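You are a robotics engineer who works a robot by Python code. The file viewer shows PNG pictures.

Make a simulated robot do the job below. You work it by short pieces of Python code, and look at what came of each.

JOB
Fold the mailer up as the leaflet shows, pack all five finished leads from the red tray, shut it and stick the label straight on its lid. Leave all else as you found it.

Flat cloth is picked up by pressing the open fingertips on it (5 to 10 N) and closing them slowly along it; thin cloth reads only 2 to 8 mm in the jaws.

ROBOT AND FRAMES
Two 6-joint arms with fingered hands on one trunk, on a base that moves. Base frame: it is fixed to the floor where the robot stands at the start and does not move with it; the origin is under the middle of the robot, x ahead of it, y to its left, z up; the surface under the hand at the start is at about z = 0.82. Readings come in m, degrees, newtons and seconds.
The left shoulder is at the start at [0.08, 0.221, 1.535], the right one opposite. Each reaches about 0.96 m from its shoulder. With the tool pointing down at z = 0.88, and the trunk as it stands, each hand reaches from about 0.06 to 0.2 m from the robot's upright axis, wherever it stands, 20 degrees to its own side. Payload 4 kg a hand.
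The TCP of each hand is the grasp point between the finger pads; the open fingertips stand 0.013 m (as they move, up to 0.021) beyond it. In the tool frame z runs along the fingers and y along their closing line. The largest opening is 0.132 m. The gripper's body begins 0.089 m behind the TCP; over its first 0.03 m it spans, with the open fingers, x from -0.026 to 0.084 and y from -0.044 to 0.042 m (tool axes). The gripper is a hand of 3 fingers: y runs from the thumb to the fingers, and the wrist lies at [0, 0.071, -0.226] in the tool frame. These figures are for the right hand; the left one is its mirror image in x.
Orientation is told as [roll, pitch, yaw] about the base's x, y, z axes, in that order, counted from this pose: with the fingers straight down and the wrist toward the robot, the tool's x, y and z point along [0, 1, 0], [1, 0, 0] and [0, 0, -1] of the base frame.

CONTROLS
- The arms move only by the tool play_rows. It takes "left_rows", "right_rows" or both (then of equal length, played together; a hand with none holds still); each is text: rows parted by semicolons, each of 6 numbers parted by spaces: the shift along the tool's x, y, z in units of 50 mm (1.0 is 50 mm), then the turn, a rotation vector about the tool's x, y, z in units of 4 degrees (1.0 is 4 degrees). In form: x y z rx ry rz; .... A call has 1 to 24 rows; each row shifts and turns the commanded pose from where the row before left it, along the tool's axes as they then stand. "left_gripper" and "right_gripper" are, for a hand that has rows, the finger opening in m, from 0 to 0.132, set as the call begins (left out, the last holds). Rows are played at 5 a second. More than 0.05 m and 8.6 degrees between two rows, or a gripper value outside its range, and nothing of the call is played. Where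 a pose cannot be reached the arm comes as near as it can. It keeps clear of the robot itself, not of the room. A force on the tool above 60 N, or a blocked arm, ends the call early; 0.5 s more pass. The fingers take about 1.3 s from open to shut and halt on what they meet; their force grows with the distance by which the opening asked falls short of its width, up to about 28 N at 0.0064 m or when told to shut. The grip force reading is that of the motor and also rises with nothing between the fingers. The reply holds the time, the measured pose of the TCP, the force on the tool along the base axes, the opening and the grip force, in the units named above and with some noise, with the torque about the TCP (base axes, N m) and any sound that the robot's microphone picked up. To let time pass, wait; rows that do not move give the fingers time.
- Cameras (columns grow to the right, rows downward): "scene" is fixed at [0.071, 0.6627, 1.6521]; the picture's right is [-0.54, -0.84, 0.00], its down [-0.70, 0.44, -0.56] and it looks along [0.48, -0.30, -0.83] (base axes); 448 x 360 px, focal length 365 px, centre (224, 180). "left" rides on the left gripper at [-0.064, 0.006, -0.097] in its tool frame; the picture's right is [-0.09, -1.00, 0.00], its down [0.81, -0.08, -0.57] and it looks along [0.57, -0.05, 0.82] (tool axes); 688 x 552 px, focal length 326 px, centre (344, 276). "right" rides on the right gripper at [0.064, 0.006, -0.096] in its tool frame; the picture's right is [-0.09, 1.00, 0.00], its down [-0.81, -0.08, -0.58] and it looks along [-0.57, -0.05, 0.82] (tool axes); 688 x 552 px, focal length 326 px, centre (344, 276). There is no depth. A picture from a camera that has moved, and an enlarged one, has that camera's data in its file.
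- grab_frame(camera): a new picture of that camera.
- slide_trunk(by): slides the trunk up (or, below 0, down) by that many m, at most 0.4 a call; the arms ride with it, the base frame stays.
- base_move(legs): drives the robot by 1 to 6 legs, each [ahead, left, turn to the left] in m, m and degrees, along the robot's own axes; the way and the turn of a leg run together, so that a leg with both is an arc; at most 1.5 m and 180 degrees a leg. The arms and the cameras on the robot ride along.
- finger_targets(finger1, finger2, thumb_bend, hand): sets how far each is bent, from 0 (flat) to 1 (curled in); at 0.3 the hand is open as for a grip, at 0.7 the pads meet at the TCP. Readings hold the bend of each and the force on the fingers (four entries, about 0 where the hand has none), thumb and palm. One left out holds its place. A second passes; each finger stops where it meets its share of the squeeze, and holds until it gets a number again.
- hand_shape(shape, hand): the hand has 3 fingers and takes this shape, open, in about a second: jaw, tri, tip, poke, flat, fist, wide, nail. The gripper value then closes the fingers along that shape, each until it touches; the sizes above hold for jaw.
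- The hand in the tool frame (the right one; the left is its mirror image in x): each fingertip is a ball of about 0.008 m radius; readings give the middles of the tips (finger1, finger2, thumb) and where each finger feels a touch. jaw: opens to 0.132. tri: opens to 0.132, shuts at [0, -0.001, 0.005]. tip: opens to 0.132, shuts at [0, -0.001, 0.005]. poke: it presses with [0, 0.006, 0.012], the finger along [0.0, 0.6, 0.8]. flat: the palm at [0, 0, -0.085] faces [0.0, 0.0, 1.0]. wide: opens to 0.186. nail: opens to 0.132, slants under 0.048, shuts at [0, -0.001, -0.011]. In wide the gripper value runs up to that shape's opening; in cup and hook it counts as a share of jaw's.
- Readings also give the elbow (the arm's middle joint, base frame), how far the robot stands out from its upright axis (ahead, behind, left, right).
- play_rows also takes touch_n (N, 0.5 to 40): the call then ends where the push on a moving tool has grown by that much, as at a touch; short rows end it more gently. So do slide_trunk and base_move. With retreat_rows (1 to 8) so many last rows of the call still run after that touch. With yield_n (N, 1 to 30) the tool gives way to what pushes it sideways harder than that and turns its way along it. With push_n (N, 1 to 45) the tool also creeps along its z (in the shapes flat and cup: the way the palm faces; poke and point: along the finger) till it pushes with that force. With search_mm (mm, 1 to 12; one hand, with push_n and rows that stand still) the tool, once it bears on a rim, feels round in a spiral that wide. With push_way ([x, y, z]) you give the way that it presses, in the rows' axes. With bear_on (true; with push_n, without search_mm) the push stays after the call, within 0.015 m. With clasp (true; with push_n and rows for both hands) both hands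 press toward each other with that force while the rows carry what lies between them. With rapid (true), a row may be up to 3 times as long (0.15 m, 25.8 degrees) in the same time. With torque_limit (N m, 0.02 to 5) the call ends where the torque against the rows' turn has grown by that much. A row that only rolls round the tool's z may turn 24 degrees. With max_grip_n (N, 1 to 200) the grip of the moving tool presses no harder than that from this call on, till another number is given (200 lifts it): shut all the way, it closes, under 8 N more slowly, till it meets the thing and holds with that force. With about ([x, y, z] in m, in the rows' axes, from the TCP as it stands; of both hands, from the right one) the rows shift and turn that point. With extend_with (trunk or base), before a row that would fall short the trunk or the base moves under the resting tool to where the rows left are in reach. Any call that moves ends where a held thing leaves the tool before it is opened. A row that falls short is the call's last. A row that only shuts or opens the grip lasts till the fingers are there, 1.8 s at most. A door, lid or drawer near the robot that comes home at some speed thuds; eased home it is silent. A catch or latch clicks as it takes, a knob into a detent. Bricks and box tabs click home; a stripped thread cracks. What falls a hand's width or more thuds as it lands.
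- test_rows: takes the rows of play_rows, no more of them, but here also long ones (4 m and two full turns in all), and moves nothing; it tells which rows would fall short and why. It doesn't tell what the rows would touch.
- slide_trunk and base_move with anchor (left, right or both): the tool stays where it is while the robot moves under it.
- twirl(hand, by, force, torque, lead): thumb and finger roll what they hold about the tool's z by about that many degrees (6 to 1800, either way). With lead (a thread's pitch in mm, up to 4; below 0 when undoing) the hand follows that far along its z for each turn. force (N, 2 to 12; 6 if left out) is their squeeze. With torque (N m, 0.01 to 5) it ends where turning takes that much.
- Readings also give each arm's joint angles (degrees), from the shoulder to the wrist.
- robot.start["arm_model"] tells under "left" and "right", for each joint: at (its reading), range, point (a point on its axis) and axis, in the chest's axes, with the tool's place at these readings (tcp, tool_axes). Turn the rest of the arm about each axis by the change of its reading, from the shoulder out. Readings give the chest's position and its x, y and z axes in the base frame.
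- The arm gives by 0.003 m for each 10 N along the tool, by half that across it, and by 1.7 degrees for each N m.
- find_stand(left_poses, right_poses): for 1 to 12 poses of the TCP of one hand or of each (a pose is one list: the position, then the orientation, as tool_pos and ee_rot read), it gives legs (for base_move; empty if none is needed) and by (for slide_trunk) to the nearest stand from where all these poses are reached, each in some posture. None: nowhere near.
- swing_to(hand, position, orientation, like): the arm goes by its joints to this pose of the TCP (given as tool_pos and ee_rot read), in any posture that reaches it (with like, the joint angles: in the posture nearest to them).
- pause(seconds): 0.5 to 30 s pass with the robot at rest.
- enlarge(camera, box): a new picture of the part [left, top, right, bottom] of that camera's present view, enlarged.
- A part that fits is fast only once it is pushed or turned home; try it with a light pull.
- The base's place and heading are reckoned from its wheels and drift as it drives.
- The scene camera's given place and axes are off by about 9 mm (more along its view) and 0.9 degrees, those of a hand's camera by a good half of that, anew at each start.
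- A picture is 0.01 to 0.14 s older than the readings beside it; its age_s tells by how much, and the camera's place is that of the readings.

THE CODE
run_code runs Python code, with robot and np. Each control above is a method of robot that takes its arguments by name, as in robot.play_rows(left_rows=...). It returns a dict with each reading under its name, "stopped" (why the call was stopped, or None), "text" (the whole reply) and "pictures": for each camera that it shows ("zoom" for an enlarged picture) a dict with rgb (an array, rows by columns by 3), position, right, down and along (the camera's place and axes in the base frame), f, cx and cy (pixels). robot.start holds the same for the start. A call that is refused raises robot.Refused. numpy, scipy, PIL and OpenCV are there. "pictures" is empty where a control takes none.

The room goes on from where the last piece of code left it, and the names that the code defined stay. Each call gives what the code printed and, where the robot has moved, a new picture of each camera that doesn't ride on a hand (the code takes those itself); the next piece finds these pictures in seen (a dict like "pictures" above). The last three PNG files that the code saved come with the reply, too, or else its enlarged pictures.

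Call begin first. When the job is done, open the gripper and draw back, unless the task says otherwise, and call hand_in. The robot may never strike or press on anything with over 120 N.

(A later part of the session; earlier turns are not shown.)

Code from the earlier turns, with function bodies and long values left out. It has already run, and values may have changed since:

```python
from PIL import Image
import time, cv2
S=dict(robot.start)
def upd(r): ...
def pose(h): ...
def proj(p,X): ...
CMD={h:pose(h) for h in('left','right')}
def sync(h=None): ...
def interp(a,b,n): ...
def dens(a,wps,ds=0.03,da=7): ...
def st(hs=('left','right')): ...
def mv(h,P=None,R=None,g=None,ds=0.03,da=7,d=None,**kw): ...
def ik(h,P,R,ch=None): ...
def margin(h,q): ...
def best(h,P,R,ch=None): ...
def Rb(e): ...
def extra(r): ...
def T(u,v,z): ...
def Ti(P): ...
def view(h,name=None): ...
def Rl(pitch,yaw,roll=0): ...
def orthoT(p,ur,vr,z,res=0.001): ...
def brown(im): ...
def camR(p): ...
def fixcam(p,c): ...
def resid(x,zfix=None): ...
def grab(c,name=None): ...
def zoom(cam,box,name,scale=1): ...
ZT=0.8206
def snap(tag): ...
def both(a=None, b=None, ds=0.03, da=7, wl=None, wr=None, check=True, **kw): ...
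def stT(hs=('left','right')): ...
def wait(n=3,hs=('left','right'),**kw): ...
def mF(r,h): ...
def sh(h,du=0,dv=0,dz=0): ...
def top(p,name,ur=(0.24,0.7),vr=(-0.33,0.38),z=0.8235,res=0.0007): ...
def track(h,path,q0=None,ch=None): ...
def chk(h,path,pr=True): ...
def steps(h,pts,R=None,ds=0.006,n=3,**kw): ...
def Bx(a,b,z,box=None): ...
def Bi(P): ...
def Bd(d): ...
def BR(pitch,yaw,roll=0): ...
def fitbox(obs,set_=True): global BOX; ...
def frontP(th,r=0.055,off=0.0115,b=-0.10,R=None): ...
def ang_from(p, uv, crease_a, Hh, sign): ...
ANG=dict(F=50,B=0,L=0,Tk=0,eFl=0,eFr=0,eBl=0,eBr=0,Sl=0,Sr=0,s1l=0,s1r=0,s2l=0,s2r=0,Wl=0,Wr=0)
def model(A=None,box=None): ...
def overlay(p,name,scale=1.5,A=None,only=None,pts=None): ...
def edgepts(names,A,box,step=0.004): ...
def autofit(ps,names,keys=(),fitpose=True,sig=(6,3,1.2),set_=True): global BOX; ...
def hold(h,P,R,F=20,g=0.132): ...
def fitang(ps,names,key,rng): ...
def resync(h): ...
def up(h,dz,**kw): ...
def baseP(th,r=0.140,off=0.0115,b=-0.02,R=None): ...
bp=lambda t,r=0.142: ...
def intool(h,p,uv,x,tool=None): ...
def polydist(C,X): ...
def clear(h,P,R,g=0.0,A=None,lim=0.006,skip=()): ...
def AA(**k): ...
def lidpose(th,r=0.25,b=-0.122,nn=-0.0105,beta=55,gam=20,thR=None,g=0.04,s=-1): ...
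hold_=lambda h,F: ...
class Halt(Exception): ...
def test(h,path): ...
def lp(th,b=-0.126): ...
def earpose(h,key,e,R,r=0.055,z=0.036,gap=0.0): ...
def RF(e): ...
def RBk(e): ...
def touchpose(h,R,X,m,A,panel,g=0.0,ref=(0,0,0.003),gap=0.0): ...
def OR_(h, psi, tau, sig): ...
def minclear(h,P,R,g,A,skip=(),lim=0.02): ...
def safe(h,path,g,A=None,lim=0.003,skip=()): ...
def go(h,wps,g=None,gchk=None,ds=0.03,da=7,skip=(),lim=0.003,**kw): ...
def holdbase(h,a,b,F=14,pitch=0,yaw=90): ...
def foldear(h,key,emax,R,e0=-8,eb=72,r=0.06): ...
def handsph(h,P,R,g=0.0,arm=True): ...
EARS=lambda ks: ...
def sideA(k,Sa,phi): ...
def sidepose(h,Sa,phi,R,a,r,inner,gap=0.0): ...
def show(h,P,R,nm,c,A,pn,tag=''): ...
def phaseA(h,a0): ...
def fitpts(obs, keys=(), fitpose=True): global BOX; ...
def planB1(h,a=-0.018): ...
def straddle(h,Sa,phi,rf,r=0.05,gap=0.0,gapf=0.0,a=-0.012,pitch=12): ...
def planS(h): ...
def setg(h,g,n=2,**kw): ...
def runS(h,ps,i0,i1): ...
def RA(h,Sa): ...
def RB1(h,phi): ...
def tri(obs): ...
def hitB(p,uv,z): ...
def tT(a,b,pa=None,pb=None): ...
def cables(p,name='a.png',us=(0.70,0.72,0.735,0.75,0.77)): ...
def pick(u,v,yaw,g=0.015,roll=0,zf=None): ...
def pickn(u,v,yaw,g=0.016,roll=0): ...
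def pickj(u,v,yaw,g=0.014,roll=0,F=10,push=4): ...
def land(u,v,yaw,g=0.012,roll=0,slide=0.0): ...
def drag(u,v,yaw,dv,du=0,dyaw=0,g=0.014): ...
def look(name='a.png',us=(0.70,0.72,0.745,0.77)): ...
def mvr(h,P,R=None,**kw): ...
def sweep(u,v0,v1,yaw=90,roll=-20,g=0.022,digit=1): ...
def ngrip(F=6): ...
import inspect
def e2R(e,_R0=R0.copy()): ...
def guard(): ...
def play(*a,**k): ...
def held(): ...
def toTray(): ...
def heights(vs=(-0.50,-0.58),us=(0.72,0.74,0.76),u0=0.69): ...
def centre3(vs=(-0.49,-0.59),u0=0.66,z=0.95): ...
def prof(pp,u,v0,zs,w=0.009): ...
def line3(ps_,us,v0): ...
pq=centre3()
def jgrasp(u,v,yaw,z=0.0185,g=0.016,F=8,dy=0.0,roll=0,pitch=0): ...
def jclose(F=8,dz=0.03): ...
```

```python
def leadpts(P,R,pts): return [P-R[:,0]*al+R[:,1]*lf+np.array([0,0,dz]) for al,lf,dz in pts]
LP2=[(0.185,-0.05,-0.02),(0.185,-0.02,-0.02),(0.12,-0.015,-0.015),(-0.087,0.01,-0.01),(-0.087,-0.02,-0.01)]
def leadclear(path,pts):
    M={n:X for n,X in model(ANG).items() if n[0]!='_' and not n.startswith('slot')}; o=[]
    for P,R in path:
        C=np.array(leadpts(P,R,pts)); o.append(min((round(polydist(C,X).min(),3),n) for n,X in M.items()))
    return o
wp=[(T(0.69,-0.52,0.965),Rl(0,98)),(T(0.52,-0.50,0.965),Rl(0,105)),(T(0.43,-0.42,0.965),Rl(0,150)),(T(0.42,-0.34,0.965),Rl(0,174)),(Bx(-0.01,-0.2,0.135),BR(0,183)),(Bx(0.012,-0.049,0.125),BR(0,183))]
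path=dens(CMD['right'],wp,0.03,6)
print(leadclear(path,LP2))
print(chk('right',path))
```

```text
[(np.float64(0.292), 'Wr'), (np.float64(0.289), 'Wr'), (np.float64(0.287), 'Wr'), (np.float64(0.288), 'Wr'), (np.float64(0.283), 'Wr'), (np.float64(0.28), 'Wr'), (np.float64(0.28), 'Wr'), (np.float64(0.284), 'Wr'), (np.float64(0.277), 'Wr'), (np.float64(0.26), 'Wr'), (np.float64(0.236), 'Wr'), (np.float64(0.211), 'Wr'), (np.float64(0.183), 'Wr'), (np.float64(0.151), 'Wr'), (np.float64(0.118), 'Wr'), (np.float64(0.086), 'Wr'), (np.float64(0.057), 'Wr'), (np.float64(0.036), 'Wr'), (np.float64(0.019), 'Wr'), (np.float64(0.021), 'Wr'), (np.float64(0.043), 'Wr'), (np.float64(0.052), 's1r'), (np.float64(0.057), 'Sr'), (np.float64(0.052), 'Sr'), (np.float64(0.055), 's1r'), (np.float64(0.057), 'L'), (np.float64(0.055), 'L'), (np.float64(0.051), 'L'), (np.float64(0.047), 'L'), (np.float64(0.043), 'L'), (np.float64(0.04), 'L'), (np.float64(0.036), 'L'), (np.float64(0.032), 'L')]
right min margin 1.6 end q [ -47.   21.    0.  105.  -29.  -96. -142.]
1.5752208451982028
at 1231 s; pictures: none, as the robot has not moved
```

```python
wp=[(T(0.69,-0.52,0.955),Rl(0,98)),(T(0.52,-0.50,0.955),Rl(3,105)),(T(0.42,-0.43,0.95),Rl(3,150)),(T(0.41,-0.34,0.95),Rl(3,174)),(Bx(-0.03,-0.2,0.135),BR(0,183)),(Bx(0.012,-0.049,0.125),BR(0,183))]
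path=dens(CMD['right'],wp,0.03,6)
print(min(leadclear(path,LP2)[:-6])); m_=chk('right',path)
print([np.round(q).astype(int).tolist() for q in track('right',path)[::3]])
if m_>2:
    r=mv('right',*wp[0],ds=0.008); assert held()
    grab('right','a.png')
    for P_,R_ in wp[1:]:
        r=mv('right',P_,R_,ds=0.015,da=2.5); assert held()
    wait(2,('right',)); p=grab('right','a.png'); zoom('scene',[240,60,420,210],'b.png',1)
```

```text
(np.float64(0.03), 'Wr')
right min margin 2.2 end q [ -47.   21.    0.  105.  -29.  -96. -142.]
[[3, 34, 0, 75, -40, -98, -110], [4, 32, 0, 88, -41, -106, -118], [3, 19, 0, 109, -41, -109, -125], [2, 9, 0, 125, -39, -109, -132], [-1, 1, 0, 134, -33, -103, -141], [-4, -7, 0, 142, -25, -98, -151], [-13, -11, 0, 145, -20, -95, -157], [-24, -8, 0, 142, -20, -96, -159], [-34, 1, 0, 135, -23, -100, -155], [-41, 9, 0, 124, -26, -100, -150], [-46, 18, 0, 110, -29, -98, -144]]
  gap 0.0058 [3.8, 4.4, 0.0, 0.0, 8.2, 0.0]
  gap 0.0058 [3.9, 4.3, 0.1, 0.1, 8.2, 0.1]
  gap 0.0058 [3.8, 4.3, 0.0, 0.0, 8.2, 0.0]
  gap 0.0058 [3.9, 4.3, 0.0, 0.0, 8.2, 0.0]
  gap 0.0058 [3.8, 4.3, 0.0, 0.1, 8.1, 0.0]
  gap 0.0058 [3.8, 4.2, 0.0, 0.0, 8.1, 0.0]
at 1249 s; pictures: scene, a.png, b.png
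```

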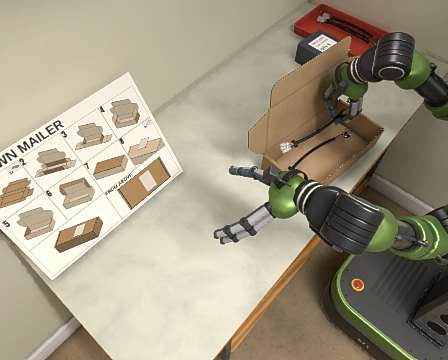

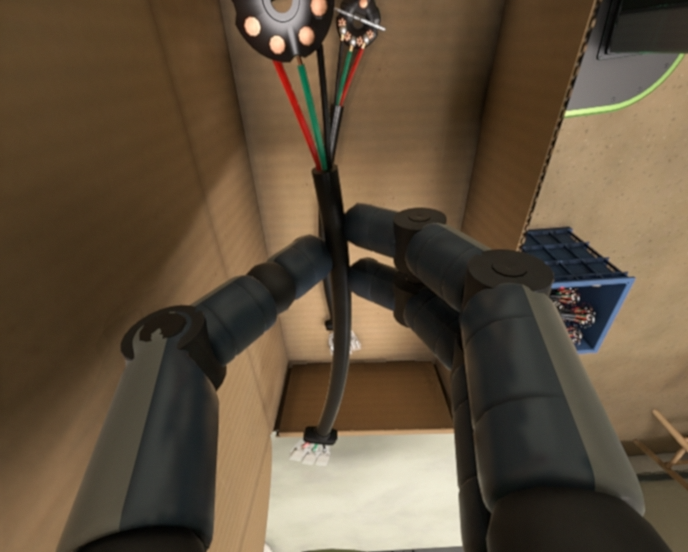

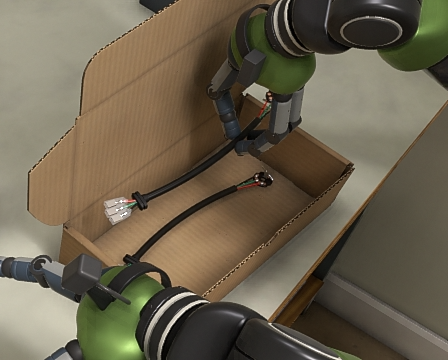

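```python
def putdown(a,b,z,R=None,g=0.014,zs=0.085):
    r=go('right',[(Bx(a,b,zs),CMD['right'][1] if R is None else R)],gchk=0.016,ds=0.01,lim=0.001); assert held()
    r=mv('right',Bx(a,b,z),ds=0.003,touch_n=1.8); print(r['stopped'],Bi(pose('right')[0]),r.get('right_touch')); held()
    if r['stopped']: sync('right')
    grab('right','c.png')
    r=setg('right',g,5); print(r.get('right_touch'))
    r=mvr('right',Bx(a-0.004*np.sign(a),b,0.065),ds=0.008); r=mvr('right',Bx(0.005,-0.08,0.14),BR(0,180),ds=0.02); wait(2,('right',))
    p=grab('right','a.png'); zoom('scene',[240,60,420,210],'b.png',1); return p
p=putdown(0.018,-0.049,0.028,BR(3,182))
```

```text
gap 0.0058 [3.8, 4.3, 0.0, 0.0, 8.0, 0.0]
None [ 0.0174 -0.0495  0.0288] [[0.0111, 0.0036, 0.0031], [-0.0118, 0.0041, 0.0048], [0.0004, -0.0036, 0.004]]
  gap 0.0058 [3.8, 4.2, 0.0, 0.1, 8.2, 0.1]
None
at 1260 s; pictures: scene, c.png, a.png, b.png
```

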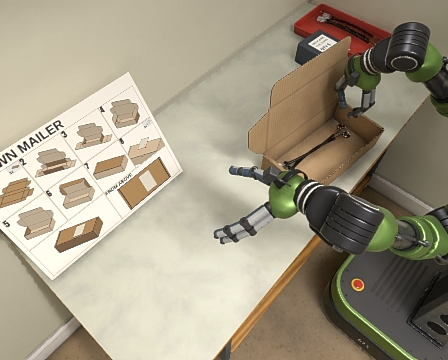

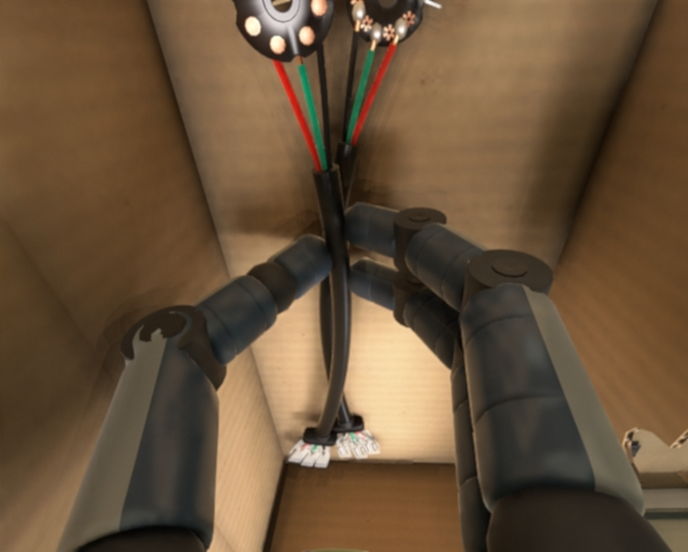

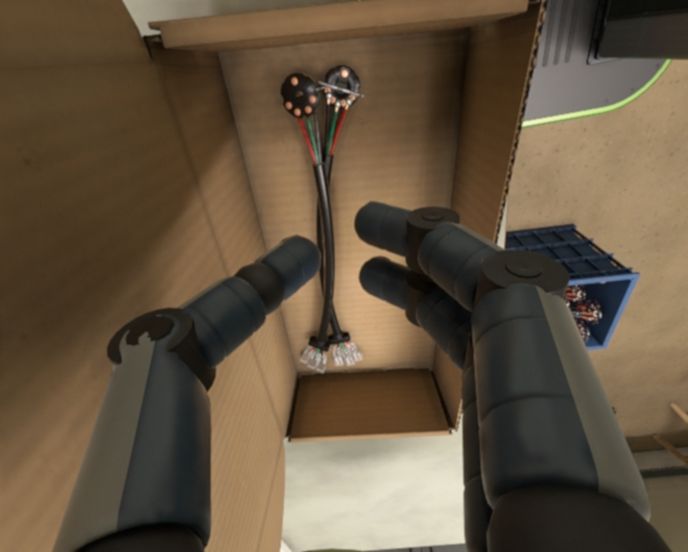

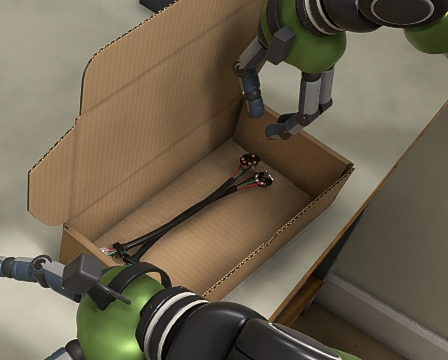

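```python
for nm,px,z_ in [('sw2',(298,73),0.02),('con2',(316,372),0.01),('con2b',(303,361),0.01),('sw1',(343,65),0.008),('con1',(350,365),0.006),('far1',(298,375),0.003),('far2',(432,369),0.003),('n1',(219,52),0.003),('n2',(470,28),0.003)]:
    print(nm,hitB(p,px,z_))
zoom('right',[260,320,400,400],'a.png',1)
toTray()
cb=look('b.png')
```

```text
sw2 [ 0.0251 -0.1357  0.02  ]
con2 [0.0524 0.137  0.01  ]
con2b [0.0635 0.1184 0.01  ]
sw1 [-0.0011 -0.137   0.008 ]
con1 [0.0153 0.1338 0.006 ]
far1 [0.0747 0.1486 0.003 ]
far2 [-0.074   0.1521  0.003 ]
n1 [ 0.0727 -0.1499  0.003 ]
n2 [-0.0766 -0.1485  0.003 ]
0.7 [(-0.4252, 0.0108), (-0.5838, 0.0072), (-0.6004, 0.0076), (-0.6266, 0.0088)]
0.72 [(-0.4636, 0.01), (-0.5852, 0.0068), (-0.6018, 0.0072), (-0.6286, 0.008)]
0.745 [(-0.5858, 0.0072), (-0.6018, 0.0072), (-0.629, 0.0072)]
0.77 [(-0.585, 0.0072), (-0.6, 0.0076), (-0.6282, 0.008), (-0.6586, 0.0056)]
at 1268 s; pictures: scene, a.png, b.png
```

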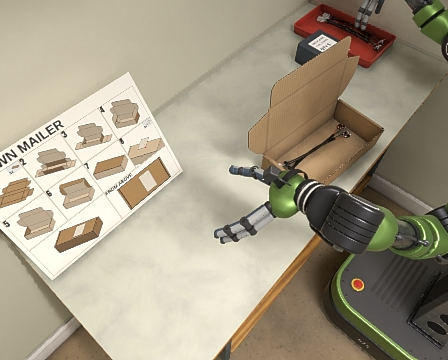

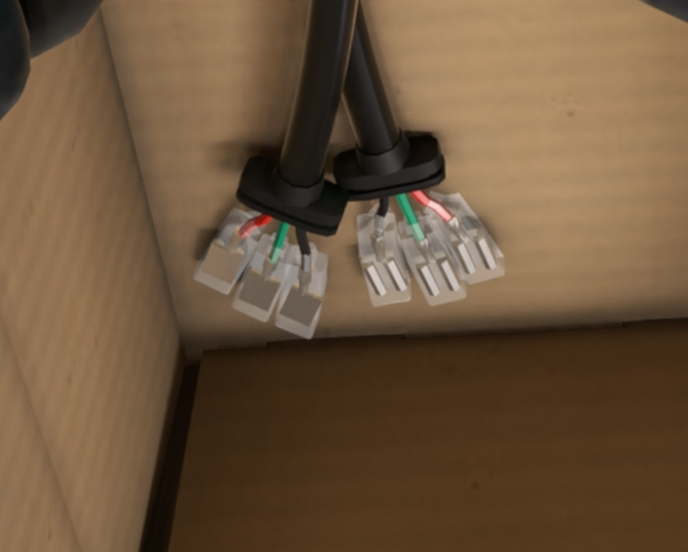

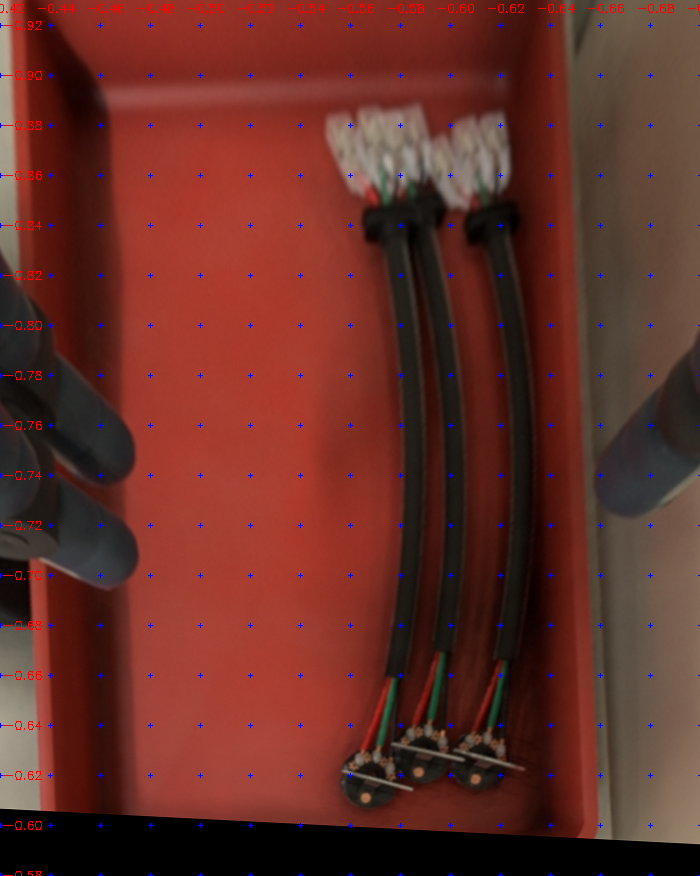

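```python
sweep(0.735,-0.5938,-0.552,yaw=92,roll=8,g=0.024,digit=-1)
cb=look('b.png')
```

```text
STOPPED stopped in row 7 (right hand): the force on the tool changed by as much as was asked; the commanded pose now lies on the row's line, as far along as the tool got False
ball z 0.0174 [None, None, [0.0007, -0.0258, 0.01]]
[ 0.7359 -0.5533  0.8345] [1.0, -0.8, 1.3] [0.0, 0.0, 0.0, 0.0, 1.5, 0.0]
0.7 [(-0.4684, 0.006), (-0.5414, 0.0072), (-0.5882, 0.0072), (-0.615, 0.0088)]
0.72 [(-0.5428, 0.0068), (-0.5896, 0.0068), (-0.6168, 0.0076)]
0.745 [(-0.5436, 0.006), (-0.5896, 0.0068), (-0.6174, 0.0072), (-0.6964, 0.0068)]
0.77 [(-0.5432, 0.006), (-0.5882, 0.0072), (-0.6164, 0.0076), (-0.6602, 0.0056)]
at 1285 s; pictures: scene, b.png
```

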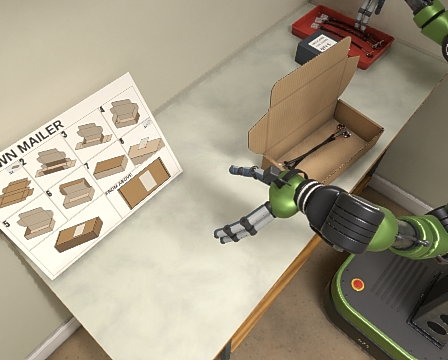

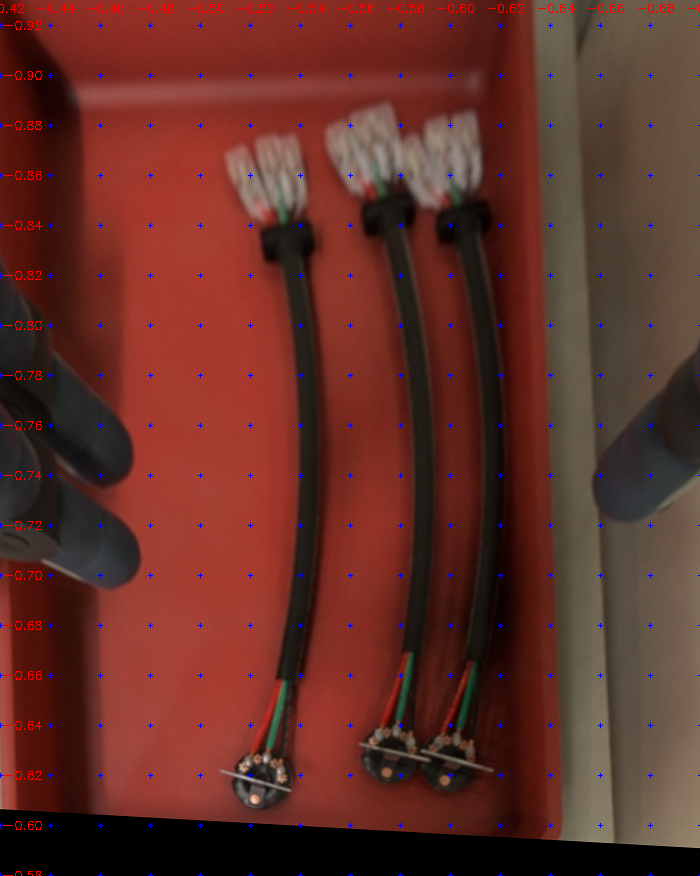

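```python
setg('right',0.04,5); upd(robot.hand_shape(shape='nail',hand='right')); setg('right',0.016,9)
land(0.741,-0.5436,92,g=0.016); ngrip()
grab('right','a.png')
```

```text
STOPPED stopped in row 12 (right hand): the force on the tool changed by as much as was asked; the commanded pose now lies on the row's line, as far along as the tool got False
touch [ 0.7407 -0.5428  0.0017] [None, None, [0.0042, -0.015, -0.0023]] [0.0, 0.0, 0.0, 0.1, 0.4, 0.0]
press [ 0.7404 -0.5428  0.0014] [None, None, [0.0016, -0.0144, -0.0022]] [0.0, 0.0, 0.0, 0.1, 3.6, 0.0]
grip 0.0034 4.9 [2.7, 2.1, 0.0, 0.1, 6.0, 0.0] [[0.0119, 0.0039, -0.0078], [-0.0122, 0.0031, -0.0083], [-0.0003, -0.0053, -0.0067]] [[0.0111, 0.0104, -0.0107], [-0.0119, 0.0085, -0.0113], [-0.0004, -0.0098, -0.0124]]
lifted 0.0036 [1.7, 1.6, 0.1, 0.0, 3.2, 0.0] [-0.07  0.27  0.1 ] [[0.0123, 0.0036, -0.0079], [-0.0124, 0.0033, -0.0068], [0.0004, -0.0041, -0.0079]]
at 1305 s; pictures: scene, b.png, a.png
```

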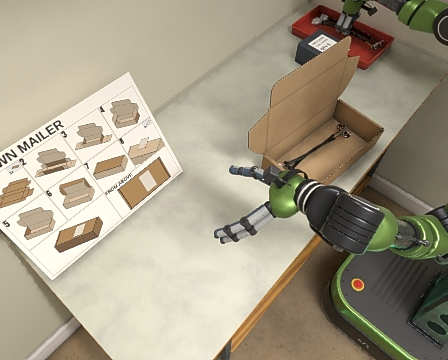

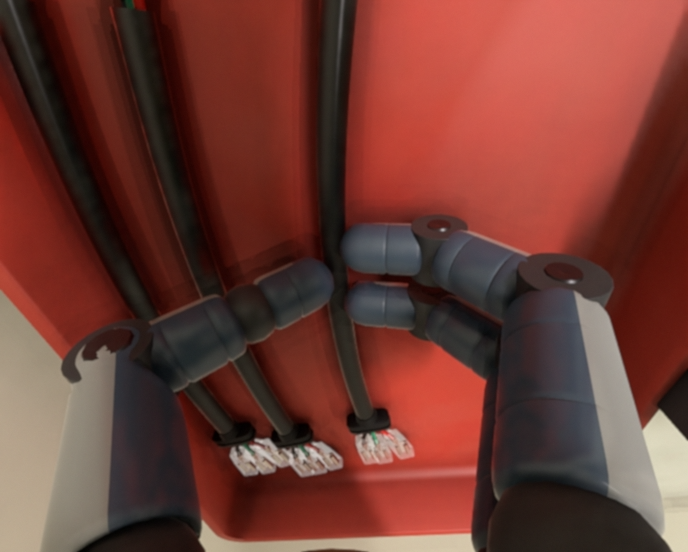

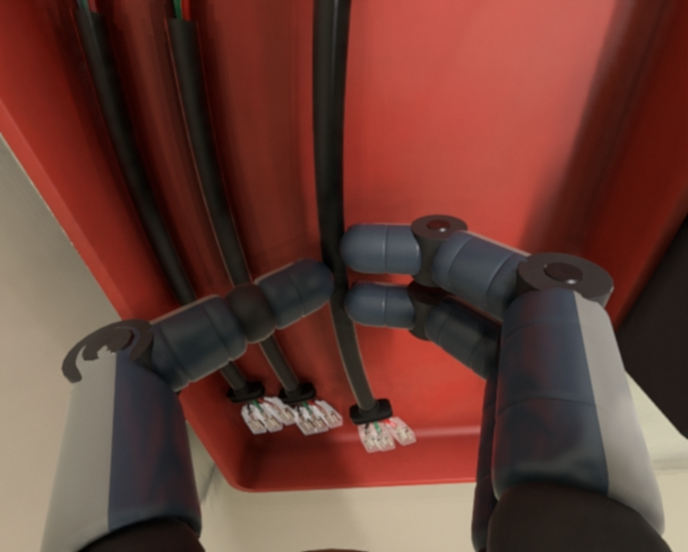

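```python
r=mv('right',T(0.771,-0.556,ZT+0.029),Rl(0,124),ds=0.004,da=2.5); held()
r=mv('right',T(0.771,-0.556,ZT+0.0135),ds=0.002,touch_n=2); held(); grab('right','a.png')
setg('right',0.014,5); mvr('right',T(0.771,-0.556,ZT+0.07),ds=0.008)
setg('right',0.04,5); upd(robot.hand_shape(shape='jaw',hand='right')); resync('right')
cb=look('b.png',us=(0.74,0.755,0.77,0.785,0.80))
```

```text
gap 0.0035 [1.8, 2.0, 0.0, 0.0, 3.5, 0.0]
  gap 0.0035 [1.8, 1.9, 0.1, 0.0, 3.5, 0.1]
0.74 [(-0.58, 0.0084), (-0.589, 0.0072), (-0.6168, 0.0068), (-0.6638, 0.0104)]
0.755 [(-0.4246, 0.0096), (-0.571, 0.008), (-0.5888, 0.0068), (-0.6168, 0.0068)]
0.77 [(-0.5616, 0.0076), (-0.588, 0.0068), (-0.6162, 0.0072), (-0.6794, 0.0064)]
0.785 [(-0.5512, 0.0076), (-0.5864, 0.006), (-0.615, 0.0072), (-0.6946, 0.0104)]
0.8 [(-0.54, 0.0076), (-0.5844, 0.006), (-0.6132, 0.0068), (-0.6582, 0.0056)]
at 1320 s; pictures: scene, a.png, b.png
```

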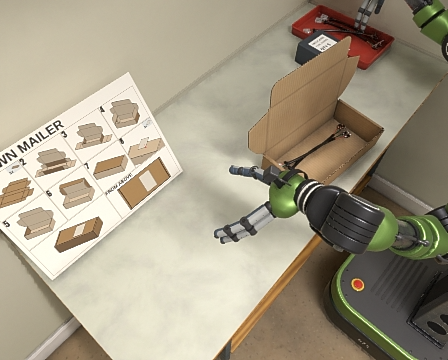

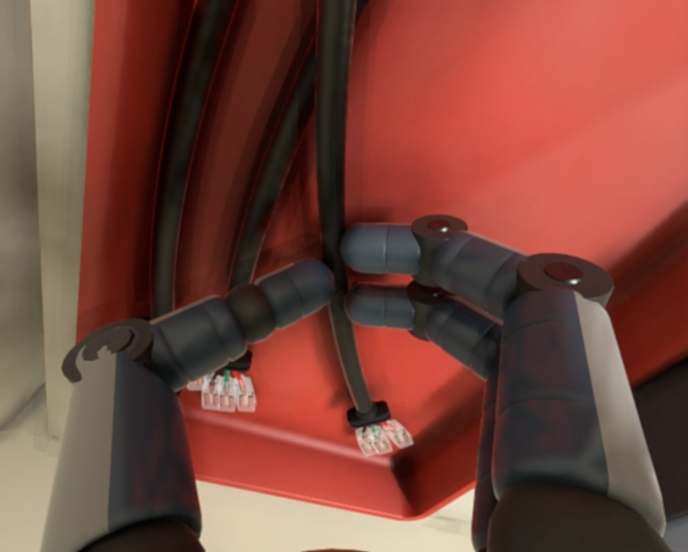

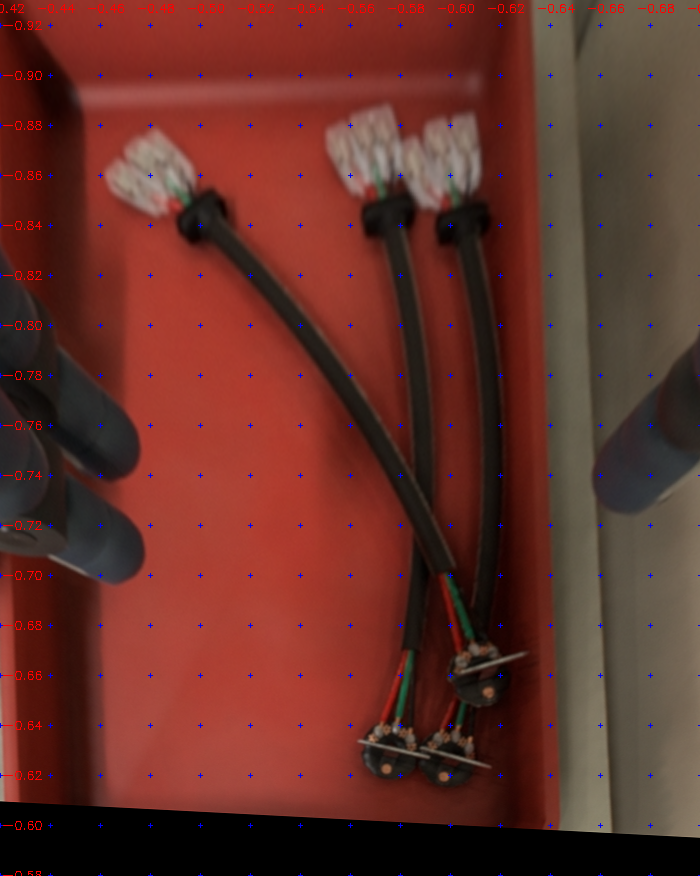

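```python
r=jgrasp(0.768,-0.5625,123.5,z=0.017,g=0.016,dy=0.002)
jclose(9)
```

```text
STOPPED stopped in row 11 (right hand): the force on the tool changed by as much as was asked; the commanded pose now lies on the row's line, as far along as the tool got False
[ 0.7676 -0.5605  0.018 ] [None, None, [0.0004, -0.0191, 0.0126]] [0.0, 0.0, 0.0, 0.0, 0.7, 0.0]
grip 0.007 [4.5, 3.8, 0.1, 0.0, 8.2, 0.1] [[0.0117, 0.0045, 0.004], [-0.0119, 0.0044, 0.0042], [0.0006, -0.0062, 0.0045]] [[0.0123, 0.0111, 0.0053], [-0.0119, 0.0098, 0.0046], [-0.0002, -0.0112, 0.0031]]
lifted 0.0069 [4.2, 3.8, 0.0, 0.0, 7.9, 0.0] [ 0.07  0.02 -0.1 ] [[0.0118, 0.0042, 0.0041], [-0.0121, 0.0045, 0.0046], [0.0, -0.0051, 0.0039]]
at 1337 s; pictures: scene, a.png, b.png
```

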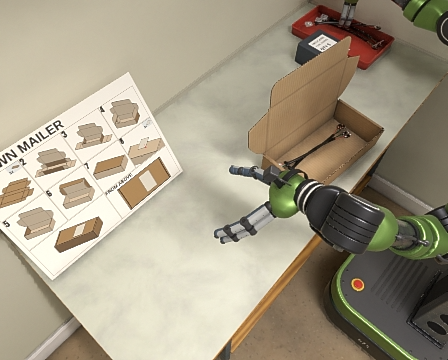

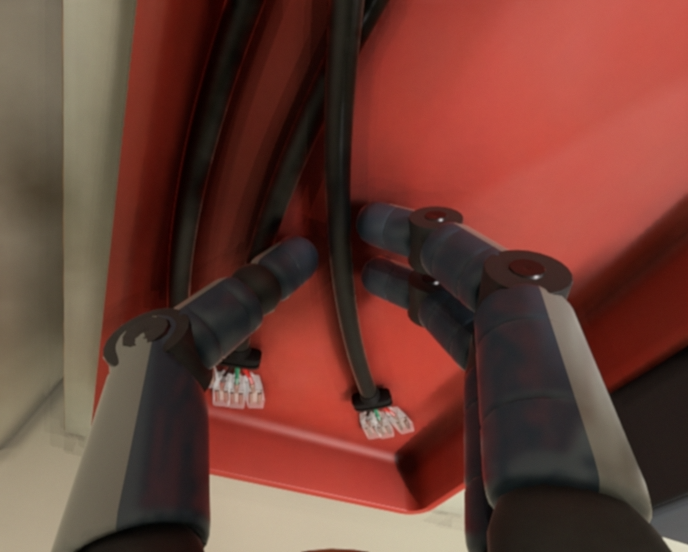

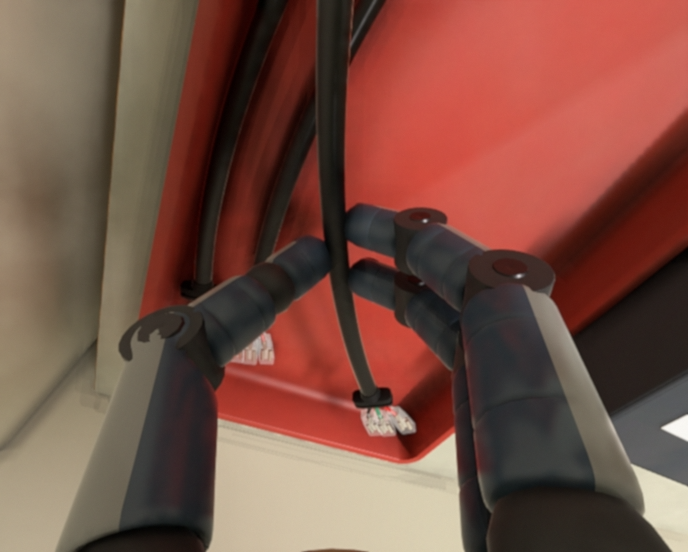

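```python
def carry(b=0.0,a=0.0,yaw=180):
    Pc=Ti(CMD['right'][0])
    r=mv('right',T(Pc[0]-0.005,Pc[1],0.95),ds=0.008); assert held()
    for P_,R_ in [(T(0.66,-0.55,0.95),Rl(0,112)),(T(0.52,-0.50,0.95),Rl(3,112)),(T(0.43,-0.42,0.95),Rl(3,150)),(T(0.425,-0.32,0.95),Rl(3,172)),(Bx(-0.02,-0.18,0.13),BR(0,yaw)),(Bx(a,b,0.125),BR(0,yaw))]:
        r=mv('right',P_,R_,ds=0.015,da=3); assert held()
carry(-0.004,0.0)
p=putdown(0.0,-0.004,0.022)
```

```text
gap 0.0069 [4.1, 3.7, 0.0, 0.0, 7.8, 0.1]
  gap 0.0069 [4.1, 3.7, 0.0, 0.0, 7.8, 0.1]
  gap 0.0069 [4.0, 3.6, 0.0, 0.1, 7.8, 0.1]
  gap 0.0069 [4.2, 3.9, 0.0, 0.0, 8.0, 0.1]
  gap 0.0069 [4.2, 3.8, 0.1, 0.0, 8.0, 0.1]
  gap 0.0069 [4.2, 3.8, 0.0, 0.0, 8.0, 0.0]
  gap 0.0063 [4.6, 3.9, 0.0, 0.0, 8.4, 0.0]
  gap 0.0063 [4.5, 3.8, 0.0, 0.0, 8.4, 0.0]
  STOPPED stopped in row 21 (right hand): the force on the tool changed by as much as was asked; the commanded pose now lies on the row's line, as far along as the tool got False
stopped in row 21 (right hand): the force on the tool changed by as much as was asked; the commanded pose now lies on the row's line, as far along as the tool got [ 0.0004 -0.0039  0.0293] [[0.0108, 0.0042, 0.0047], [-0.0118, 0.0041, 0.0048], [0.0, -0.0054, 0.0043]]
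  gap 0.0067 [4.5, 3.8, 0.0, 0.0, 8.3, 0.0]
None
at 1367 s; pictures: scene, c.png, a.png, b.png
```

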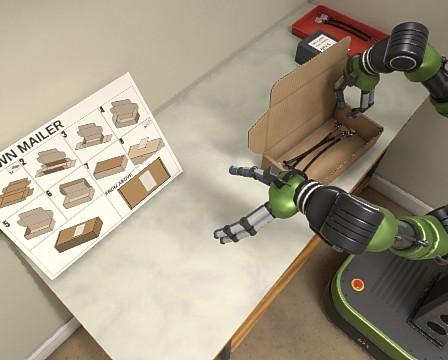

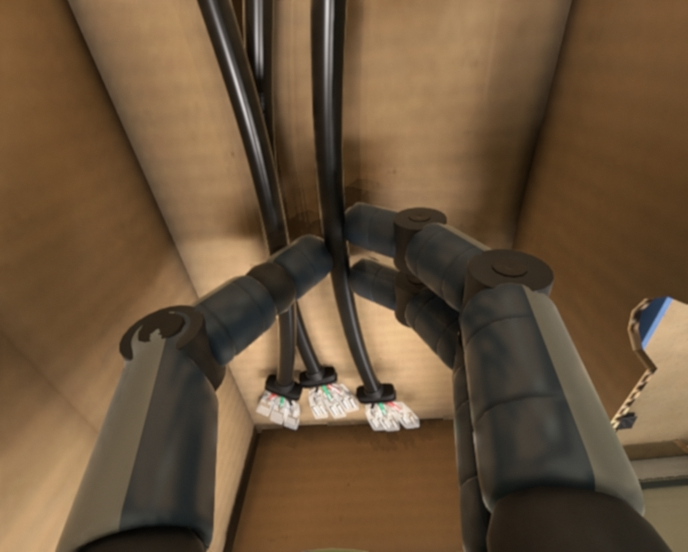

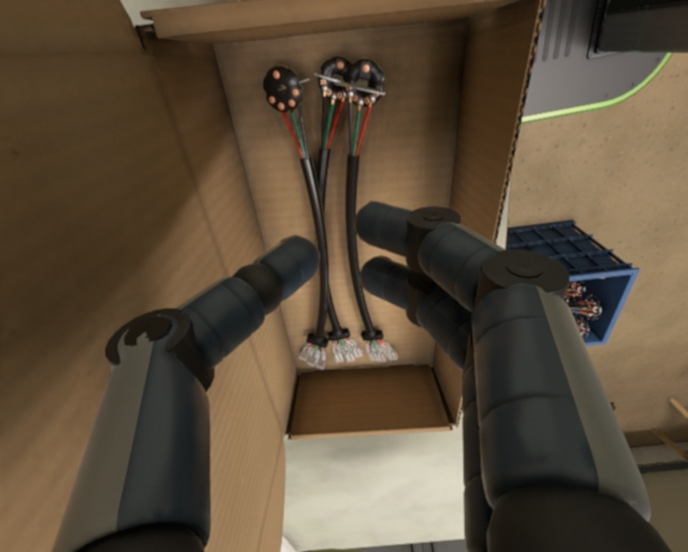

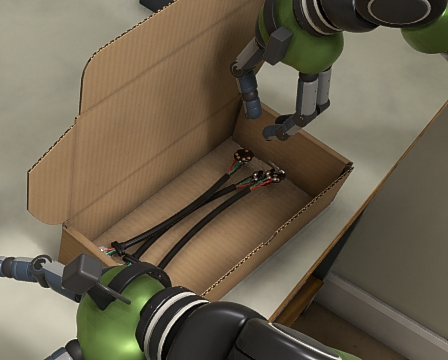

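```python
def sweep(u,v0,v1,yaw=90,roll=-20,g=0.022,digit=1,zb=0.0148):
    R=Rl(0,yaw,roll); off=R@np.array([0,digit*(g/2+.008),0.0045])
    mv('right',T(u,v0,ZT+0.06)-off,R,g=g,max_grip_n=200); wait(3,('right',)); resync('right'); mv('right',T(u,v0,ZT+0.026)-off,ds=0.008)
    r=mv('right',T(u,v0,ZT+0.010)-off,ds=0.0012,touch_n=1.8); z=Ti(pose('right')[0]+off)[2]-ZT; print('ball z',round(z,4),r.get('right_touch'))
    if z>0.016: 
        mvr('right',CMD['right'][0]+T(0,0,0.03),ds=0.008); return False
    z=z+0.0012
    r=mvr('right',T(u,v0,ZT+z)-off,ds=0.002); r=mvr('right',T(u,v1,ZT+z)-off,ds=0.002,touch_n=3); print(Ti(pose('right')[0]+off),S['right_ft_force'],S['right_finger forces'])
    mvr('right',CMD['right'][0]+T(0,-np.sign(v1-v0)*0.003,0.045),ds=0.008); resync('right'); return True
toTray()
print(sweep(0.745,-0.6012,-0.562,yaw=92,roll=12,g=0.024,digit=-1))
cb=look('b.png')
```

```text
STOPPED stopped in row 9 (right hand): the force on the tool changed by as much as was asked; the commanded pose now lies on the row's line, as far along as the tool got False
ball z 0.0189 [None, None, [0.0005, -0.0445, -0.0158]]
False
0.7 [(-0.4654, 0.0072), (-0.5954, 0.0072), (-0.6216, 0.0084)]
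0.72 [(-0.4626, 0.008), (-0.5966, 0.0064), (-0.6234, 0.008)]
0.745 [(-0.5966, 0.0064), (-0.6242, 0.0072), (-0.6944, 0.006)]
0.77 [(-0.5952, 0.0068), (-0.6232, 0.0076)]
at 1384 s; pictures: scene, b.png
```

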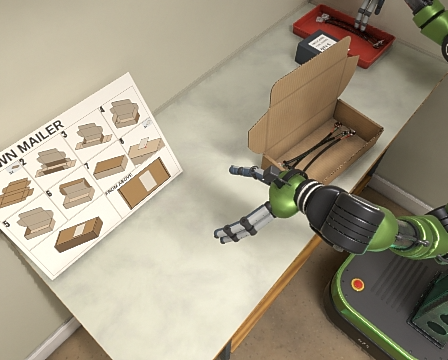

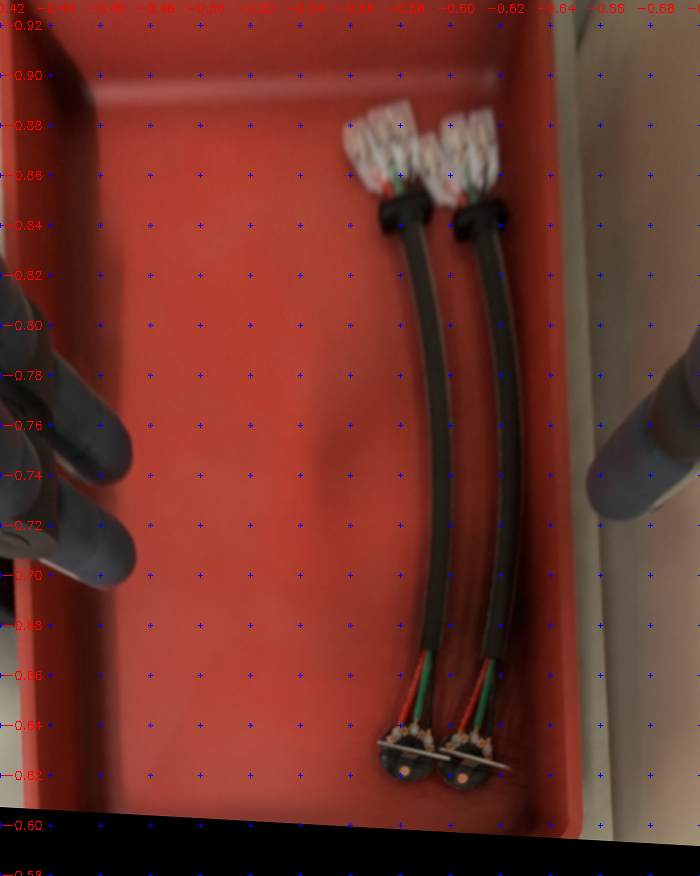

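```python
def tsweep(u,v0,v1,pitch=22,g=0.07,roll=0,zmax=0.0165,u1=None):
    R=Rl(pitch,0,roll); setg('right',g,4,max_grip_n=200); off=R@np.array(S['right_fingertips'][2])
    path=dens(CMD['right'],[(T(u,v0,ZT+0.09)-off,R)],0.02,7); assert chk('right',path)>2; play(R=path); wait(2,('right',)); resync('right')
    mv('right',T(u,v0,ZT+0.028)-off,R,ds=0.008); wait(2,('right',)); grab('right','a.png')
    r=mv('right',T(u,v0,ZT+0.010)-off,ds=0.0012,touch_n=1.8); z=Ti(pose('right')[0]+off)[2]-ZT; print('ball',Ti(pose('right')[0]+off)-[0,0,ZT],r.get('right_touch'))
    if z>zmax: 
        mvr('right',CMD['right'][0]+T(0,0,0.05),ds=0.008); return False
    z=z+0.0012
    r=mvr('right',T(u,v0,ZT+z)-off,ds=0.002); r=mvr('right',T(u if u1 is None else u1,v1,ZT+z)-off,ds=0.002,touch_n=3); print(Ti(pose('right')[0]+off),S['right_ft_force'],S['right_finger forces'])
    mvr('right',CMD['right'][0]+T(0,-np.sign(v1-v0)*0.003,0.06),ds=0.008); resync('right'); return True
mv('right',T(0.70,-0.57,0.95),Rl(5,60))
print(tsweep(0.748,-0.6095,-0.565))
mv('right',T(0.70,-0.57,0.95),Rl(5,60))
cb=look('b.png')
```

```text
right min margin -3.4 end q [  17.   62.    0.   29.   -5. -109.  -17.]
Traceback (most recent call last):
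  File "code139", line 12, in <module>
    print(tsweep(0.748,-0.6095,-0.565))
          ~~~~~~^^^^^^^^^^^^^^^^^^^^^^
  File "code139", line 3, in tsweep
    path=dens(CMD['right'],[(T(u,v0,ZT+0.09)-off,R)],0.02,7); assert chk('right',path)>2; play(R=path); wait(2,('right',)); resync('right')
                                                                     ^^^^^^^^^^^^^^^^^^^
AssertionError
at 1387 s; pictures: scene
```

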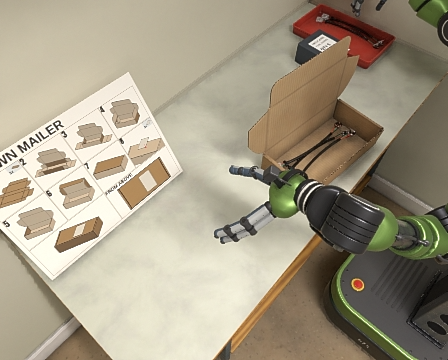

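```python
stT(('right',))
for pt in (26,30,35):
    R=Rl(pt,0); off=R@np.array(S['right_fingertips'][2])
    path=dens(CMD['right'],[(T(0.70,-0.58,0.95),Rl(pt,45)),(T(0.748,-0.61,ZT+0.09)-off,R),(T(0.748,-0.61,ZT+0.013)-off,R),(T(0.748,-0.56,ZT+0.013)-off,R)],0.02,7); print(pt,chk('right',path),[np.round(q).astype(int).tolist() for q in track('right',path)[::4]])
    path=[(T(0.825,-0.63,ZT+0.09)-off,R),(T(0.825,-0.63,ZT+0.013)-off,R)]; print('   far',chk('right',path))
```

```text
right T [ 0.6982 -0.5683  0.9472] F [-1.1 -0.3 -0.1] gap 0.0695 gf 0.1 q [9, 42, 0, 70, -41, -115, -86]
right min margin -2.0 end q [  13.   53.    0.   34.   -3. -101.  -12.]
26 -2.0459188559434125 [[10, 41, 0, 72, -38, -116, -79], [13, 36, 0, 81, -28, -116, -57], [16, 48, 0, 58, -13, -116, -30], [17, 56, 0, 35, -4, -105, -17], [15, 55, 0, 31, -3, -100, -14]]
right min margin -99 end q None
   far -99
right min margin -1.0 end q [  13.   48.    0.   45.   -2. -102.  -13.]
30 -0.9776825844481181 [[10, 41, 0, 72, -38, -116, -80], [13, 31, 0, 89, -29, -112, -62], [16, 42, 0, 69, -16, -115, -37], [18, 51, 0, 48, -3, -109, -18], [16, 50, 0, 41, -3, -100, -16]]
right min margin -99 end q None
   far -99
right min margin -0.6 end q [  14.   42.    0.   55.   -1. -102.  -13.]
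35 -0.6382773297023618 [[10, 40, 0, 73, -38, -116, -80], [13, 28, 0, 93, -27, -108, -60], [16, 38, 0, 75, -14, -113, -36], [18, 46, 0, 57, -2, -108, -18], [17, 44, 0, 51, -1, -100, -16]]
right min margin -99 end q None
   far -99
at 1387 s; pictures: none, as the robot has not moved
```

```python
resync('right'); mv('right',T(0.70,-0.58,0.93),Rl(35,40),soft=True); resync('right'); mv('right',T(0.73,-0.60,0.925),Rl(35,10)); stT(('right',))
print(tsweep(0.748,-0.6095,-0.565,pitch=35,g=0.06))
mv('right',T(0.69,-0.57,0.925),Rl(25,55))
cb=look('b.png')
```

```text
right T [ 0.7314 -0.6006  0.9252] F [ 0.2  0.1 -1.1] gap 0.0696 gf 0.1 q [18, 35, 0, 78, -8, -116, -28]
right min margin 1.2 end q [  18.   45.    0.   61.   -2. -111.  -18.]
Traceback (most recent call last):
  File "code141", line 2, in <module>
    print(tsweep(0.748,-0.6095,-0.565,pitch=35,g=0.06))
          ~~~~~~^^^^^^^^^^^^^^^^^^^^^^^^^^^^^^^^^^^^^^
  File "code139", line 3, in tsweep
    path=dens(CMD['right'],[(T(u,v0,ZT+0.09)-off,R)],0.02,7); assert chk('right',path)>2; play(R=path); wait(2,('right',)); resync('right')
                                                                     ^^^^^^^^^^^^^^^^^^^
AssertionError
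at 1393 s; pictures: scene
```

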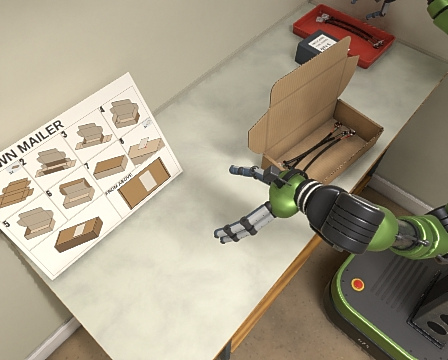

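```python
src=inspect.getsource(tsweep).replace("chk('right',path)>2","chk('right',path[-2:])>2")
exec(src)
print(tsweep(0.748,-0.6095,-0.565,pitch=35,g=0.06))
mv('right',T(0.69,-0.57,0.915),Rl(25,55))
cb=look('b.png')
```

```text
right min margin 2.4 end q [  18.   45.    0.   61.   -2. -111.  -18.]
  STOPPED stopped in row 14 (right hand): the force on the tool changed by as much as was asked; the commanded pose now lies on the row's line, as far along as the tool got False
ball [ 0.7482 -0.6095  0.0138] [None, None, [-0.0012, -0.0426, 0.015]]
[ 0.7493 -0.5655  0.8372] [0.2, -0.2, 0.7] [0.1, 0.1, 0.1, 0.1, 0.4, 0.0]
True
0.7 [(-0.4226, 0.0056), (-0.5408, 0.0068), (-0.6224, 0.0076)]
0.72 [(-0.5478, 0.0064), (-0.624, 0.0076)]
0.745 [(-0.4502, 0.0056), (-0.5552, 0.0068), (-0.6244, 0.0068)]
0.77 [(-0.561, 0.0064), (-0.6236, 0.0068)]
at 1415 s; pictures: scene, a.png, b.png
```

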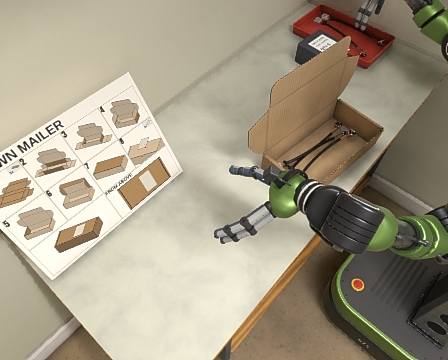

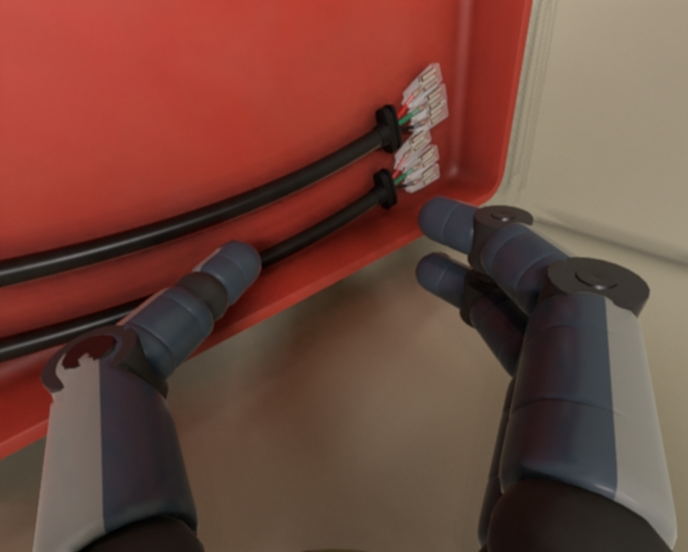

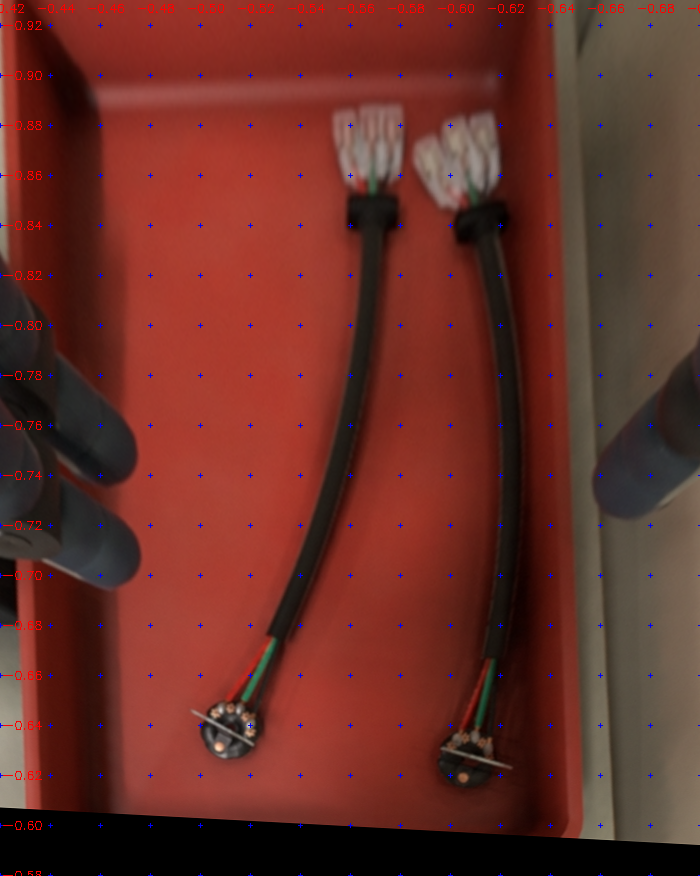

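```python
setg('right',0.04,5); upd(robot.hand_shape(shape='nail',hand='right')); setg('right',0.016,9)
land(0.754,-0.5578,77,g=0.016); ngrip(7)
Pc,Rc=CMD['right']
def shake(n=2,amp=0.008):
    Pc,Rc=CMD['right']; path=[]
    for k in range(n): path+=[(Pc+[0,0,amp],Rc),(Pc,Rc),(Pc+T(0,amp,0),Rc),(Pc,Rc),(Pc+T(amp,0,0),Rc),(Pc,Rc)]
    r=play(R=path); r=wait(8,('right',)); print('shaken',S['right_finger_gap'],S['right_finger forces'],r.get('right_touch'))
shake(3,0.012)
grab('right','a.png')
```

```text
STOPPED None True
  >> right hand out of reach, approached as far as the arm can: row 9 (row 9: the arm is stretched; short by 0.003 m and 0.0 degrees)
  left T [0.4702 0.3597 1.0483] F [-0.2 -0.4 -0.4] gap 0.1314 gf 0.0 q [58, 0, 0, 130, 60, -88, 64]
  right T [ 0.7508 -0.5567  0.8262] F [-0.2  0.5 -0.2] gap 0.016 gf 0.1 q [7, 62, 0, 11, -40, -81, -74]
Traceback (most recent call last):
  File "code104", line 10, in land
    r=mv('right',T(u,v,ZT-0.005),ds=0.0015,touch_n=2.5); P=Ti(pose('right')[0]); print('touch',P-[0,0,ZT],r.get('right_touch'),S['right_finger forces'])
  File "code5", line 55, in mv
    return play(L=path,lg=g,**kw) if h=='left' else play(R=path,rg=g,**kw)
                                                    ~~~~^^^^^^^^^^^^^^^^^^
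  File "code115", line 8, in play
    guard(); return _play4(*a,**k)
                    ~~~~~~^^^^^^^^
  File "code45", line 7, in play
    stT(); raise Halt(str(r['stopped']))
           ^^^^^^^^^^^^^^^^^^^^^^^^^^^^^
Halt: None
at 1429 s; pictures: scene
```

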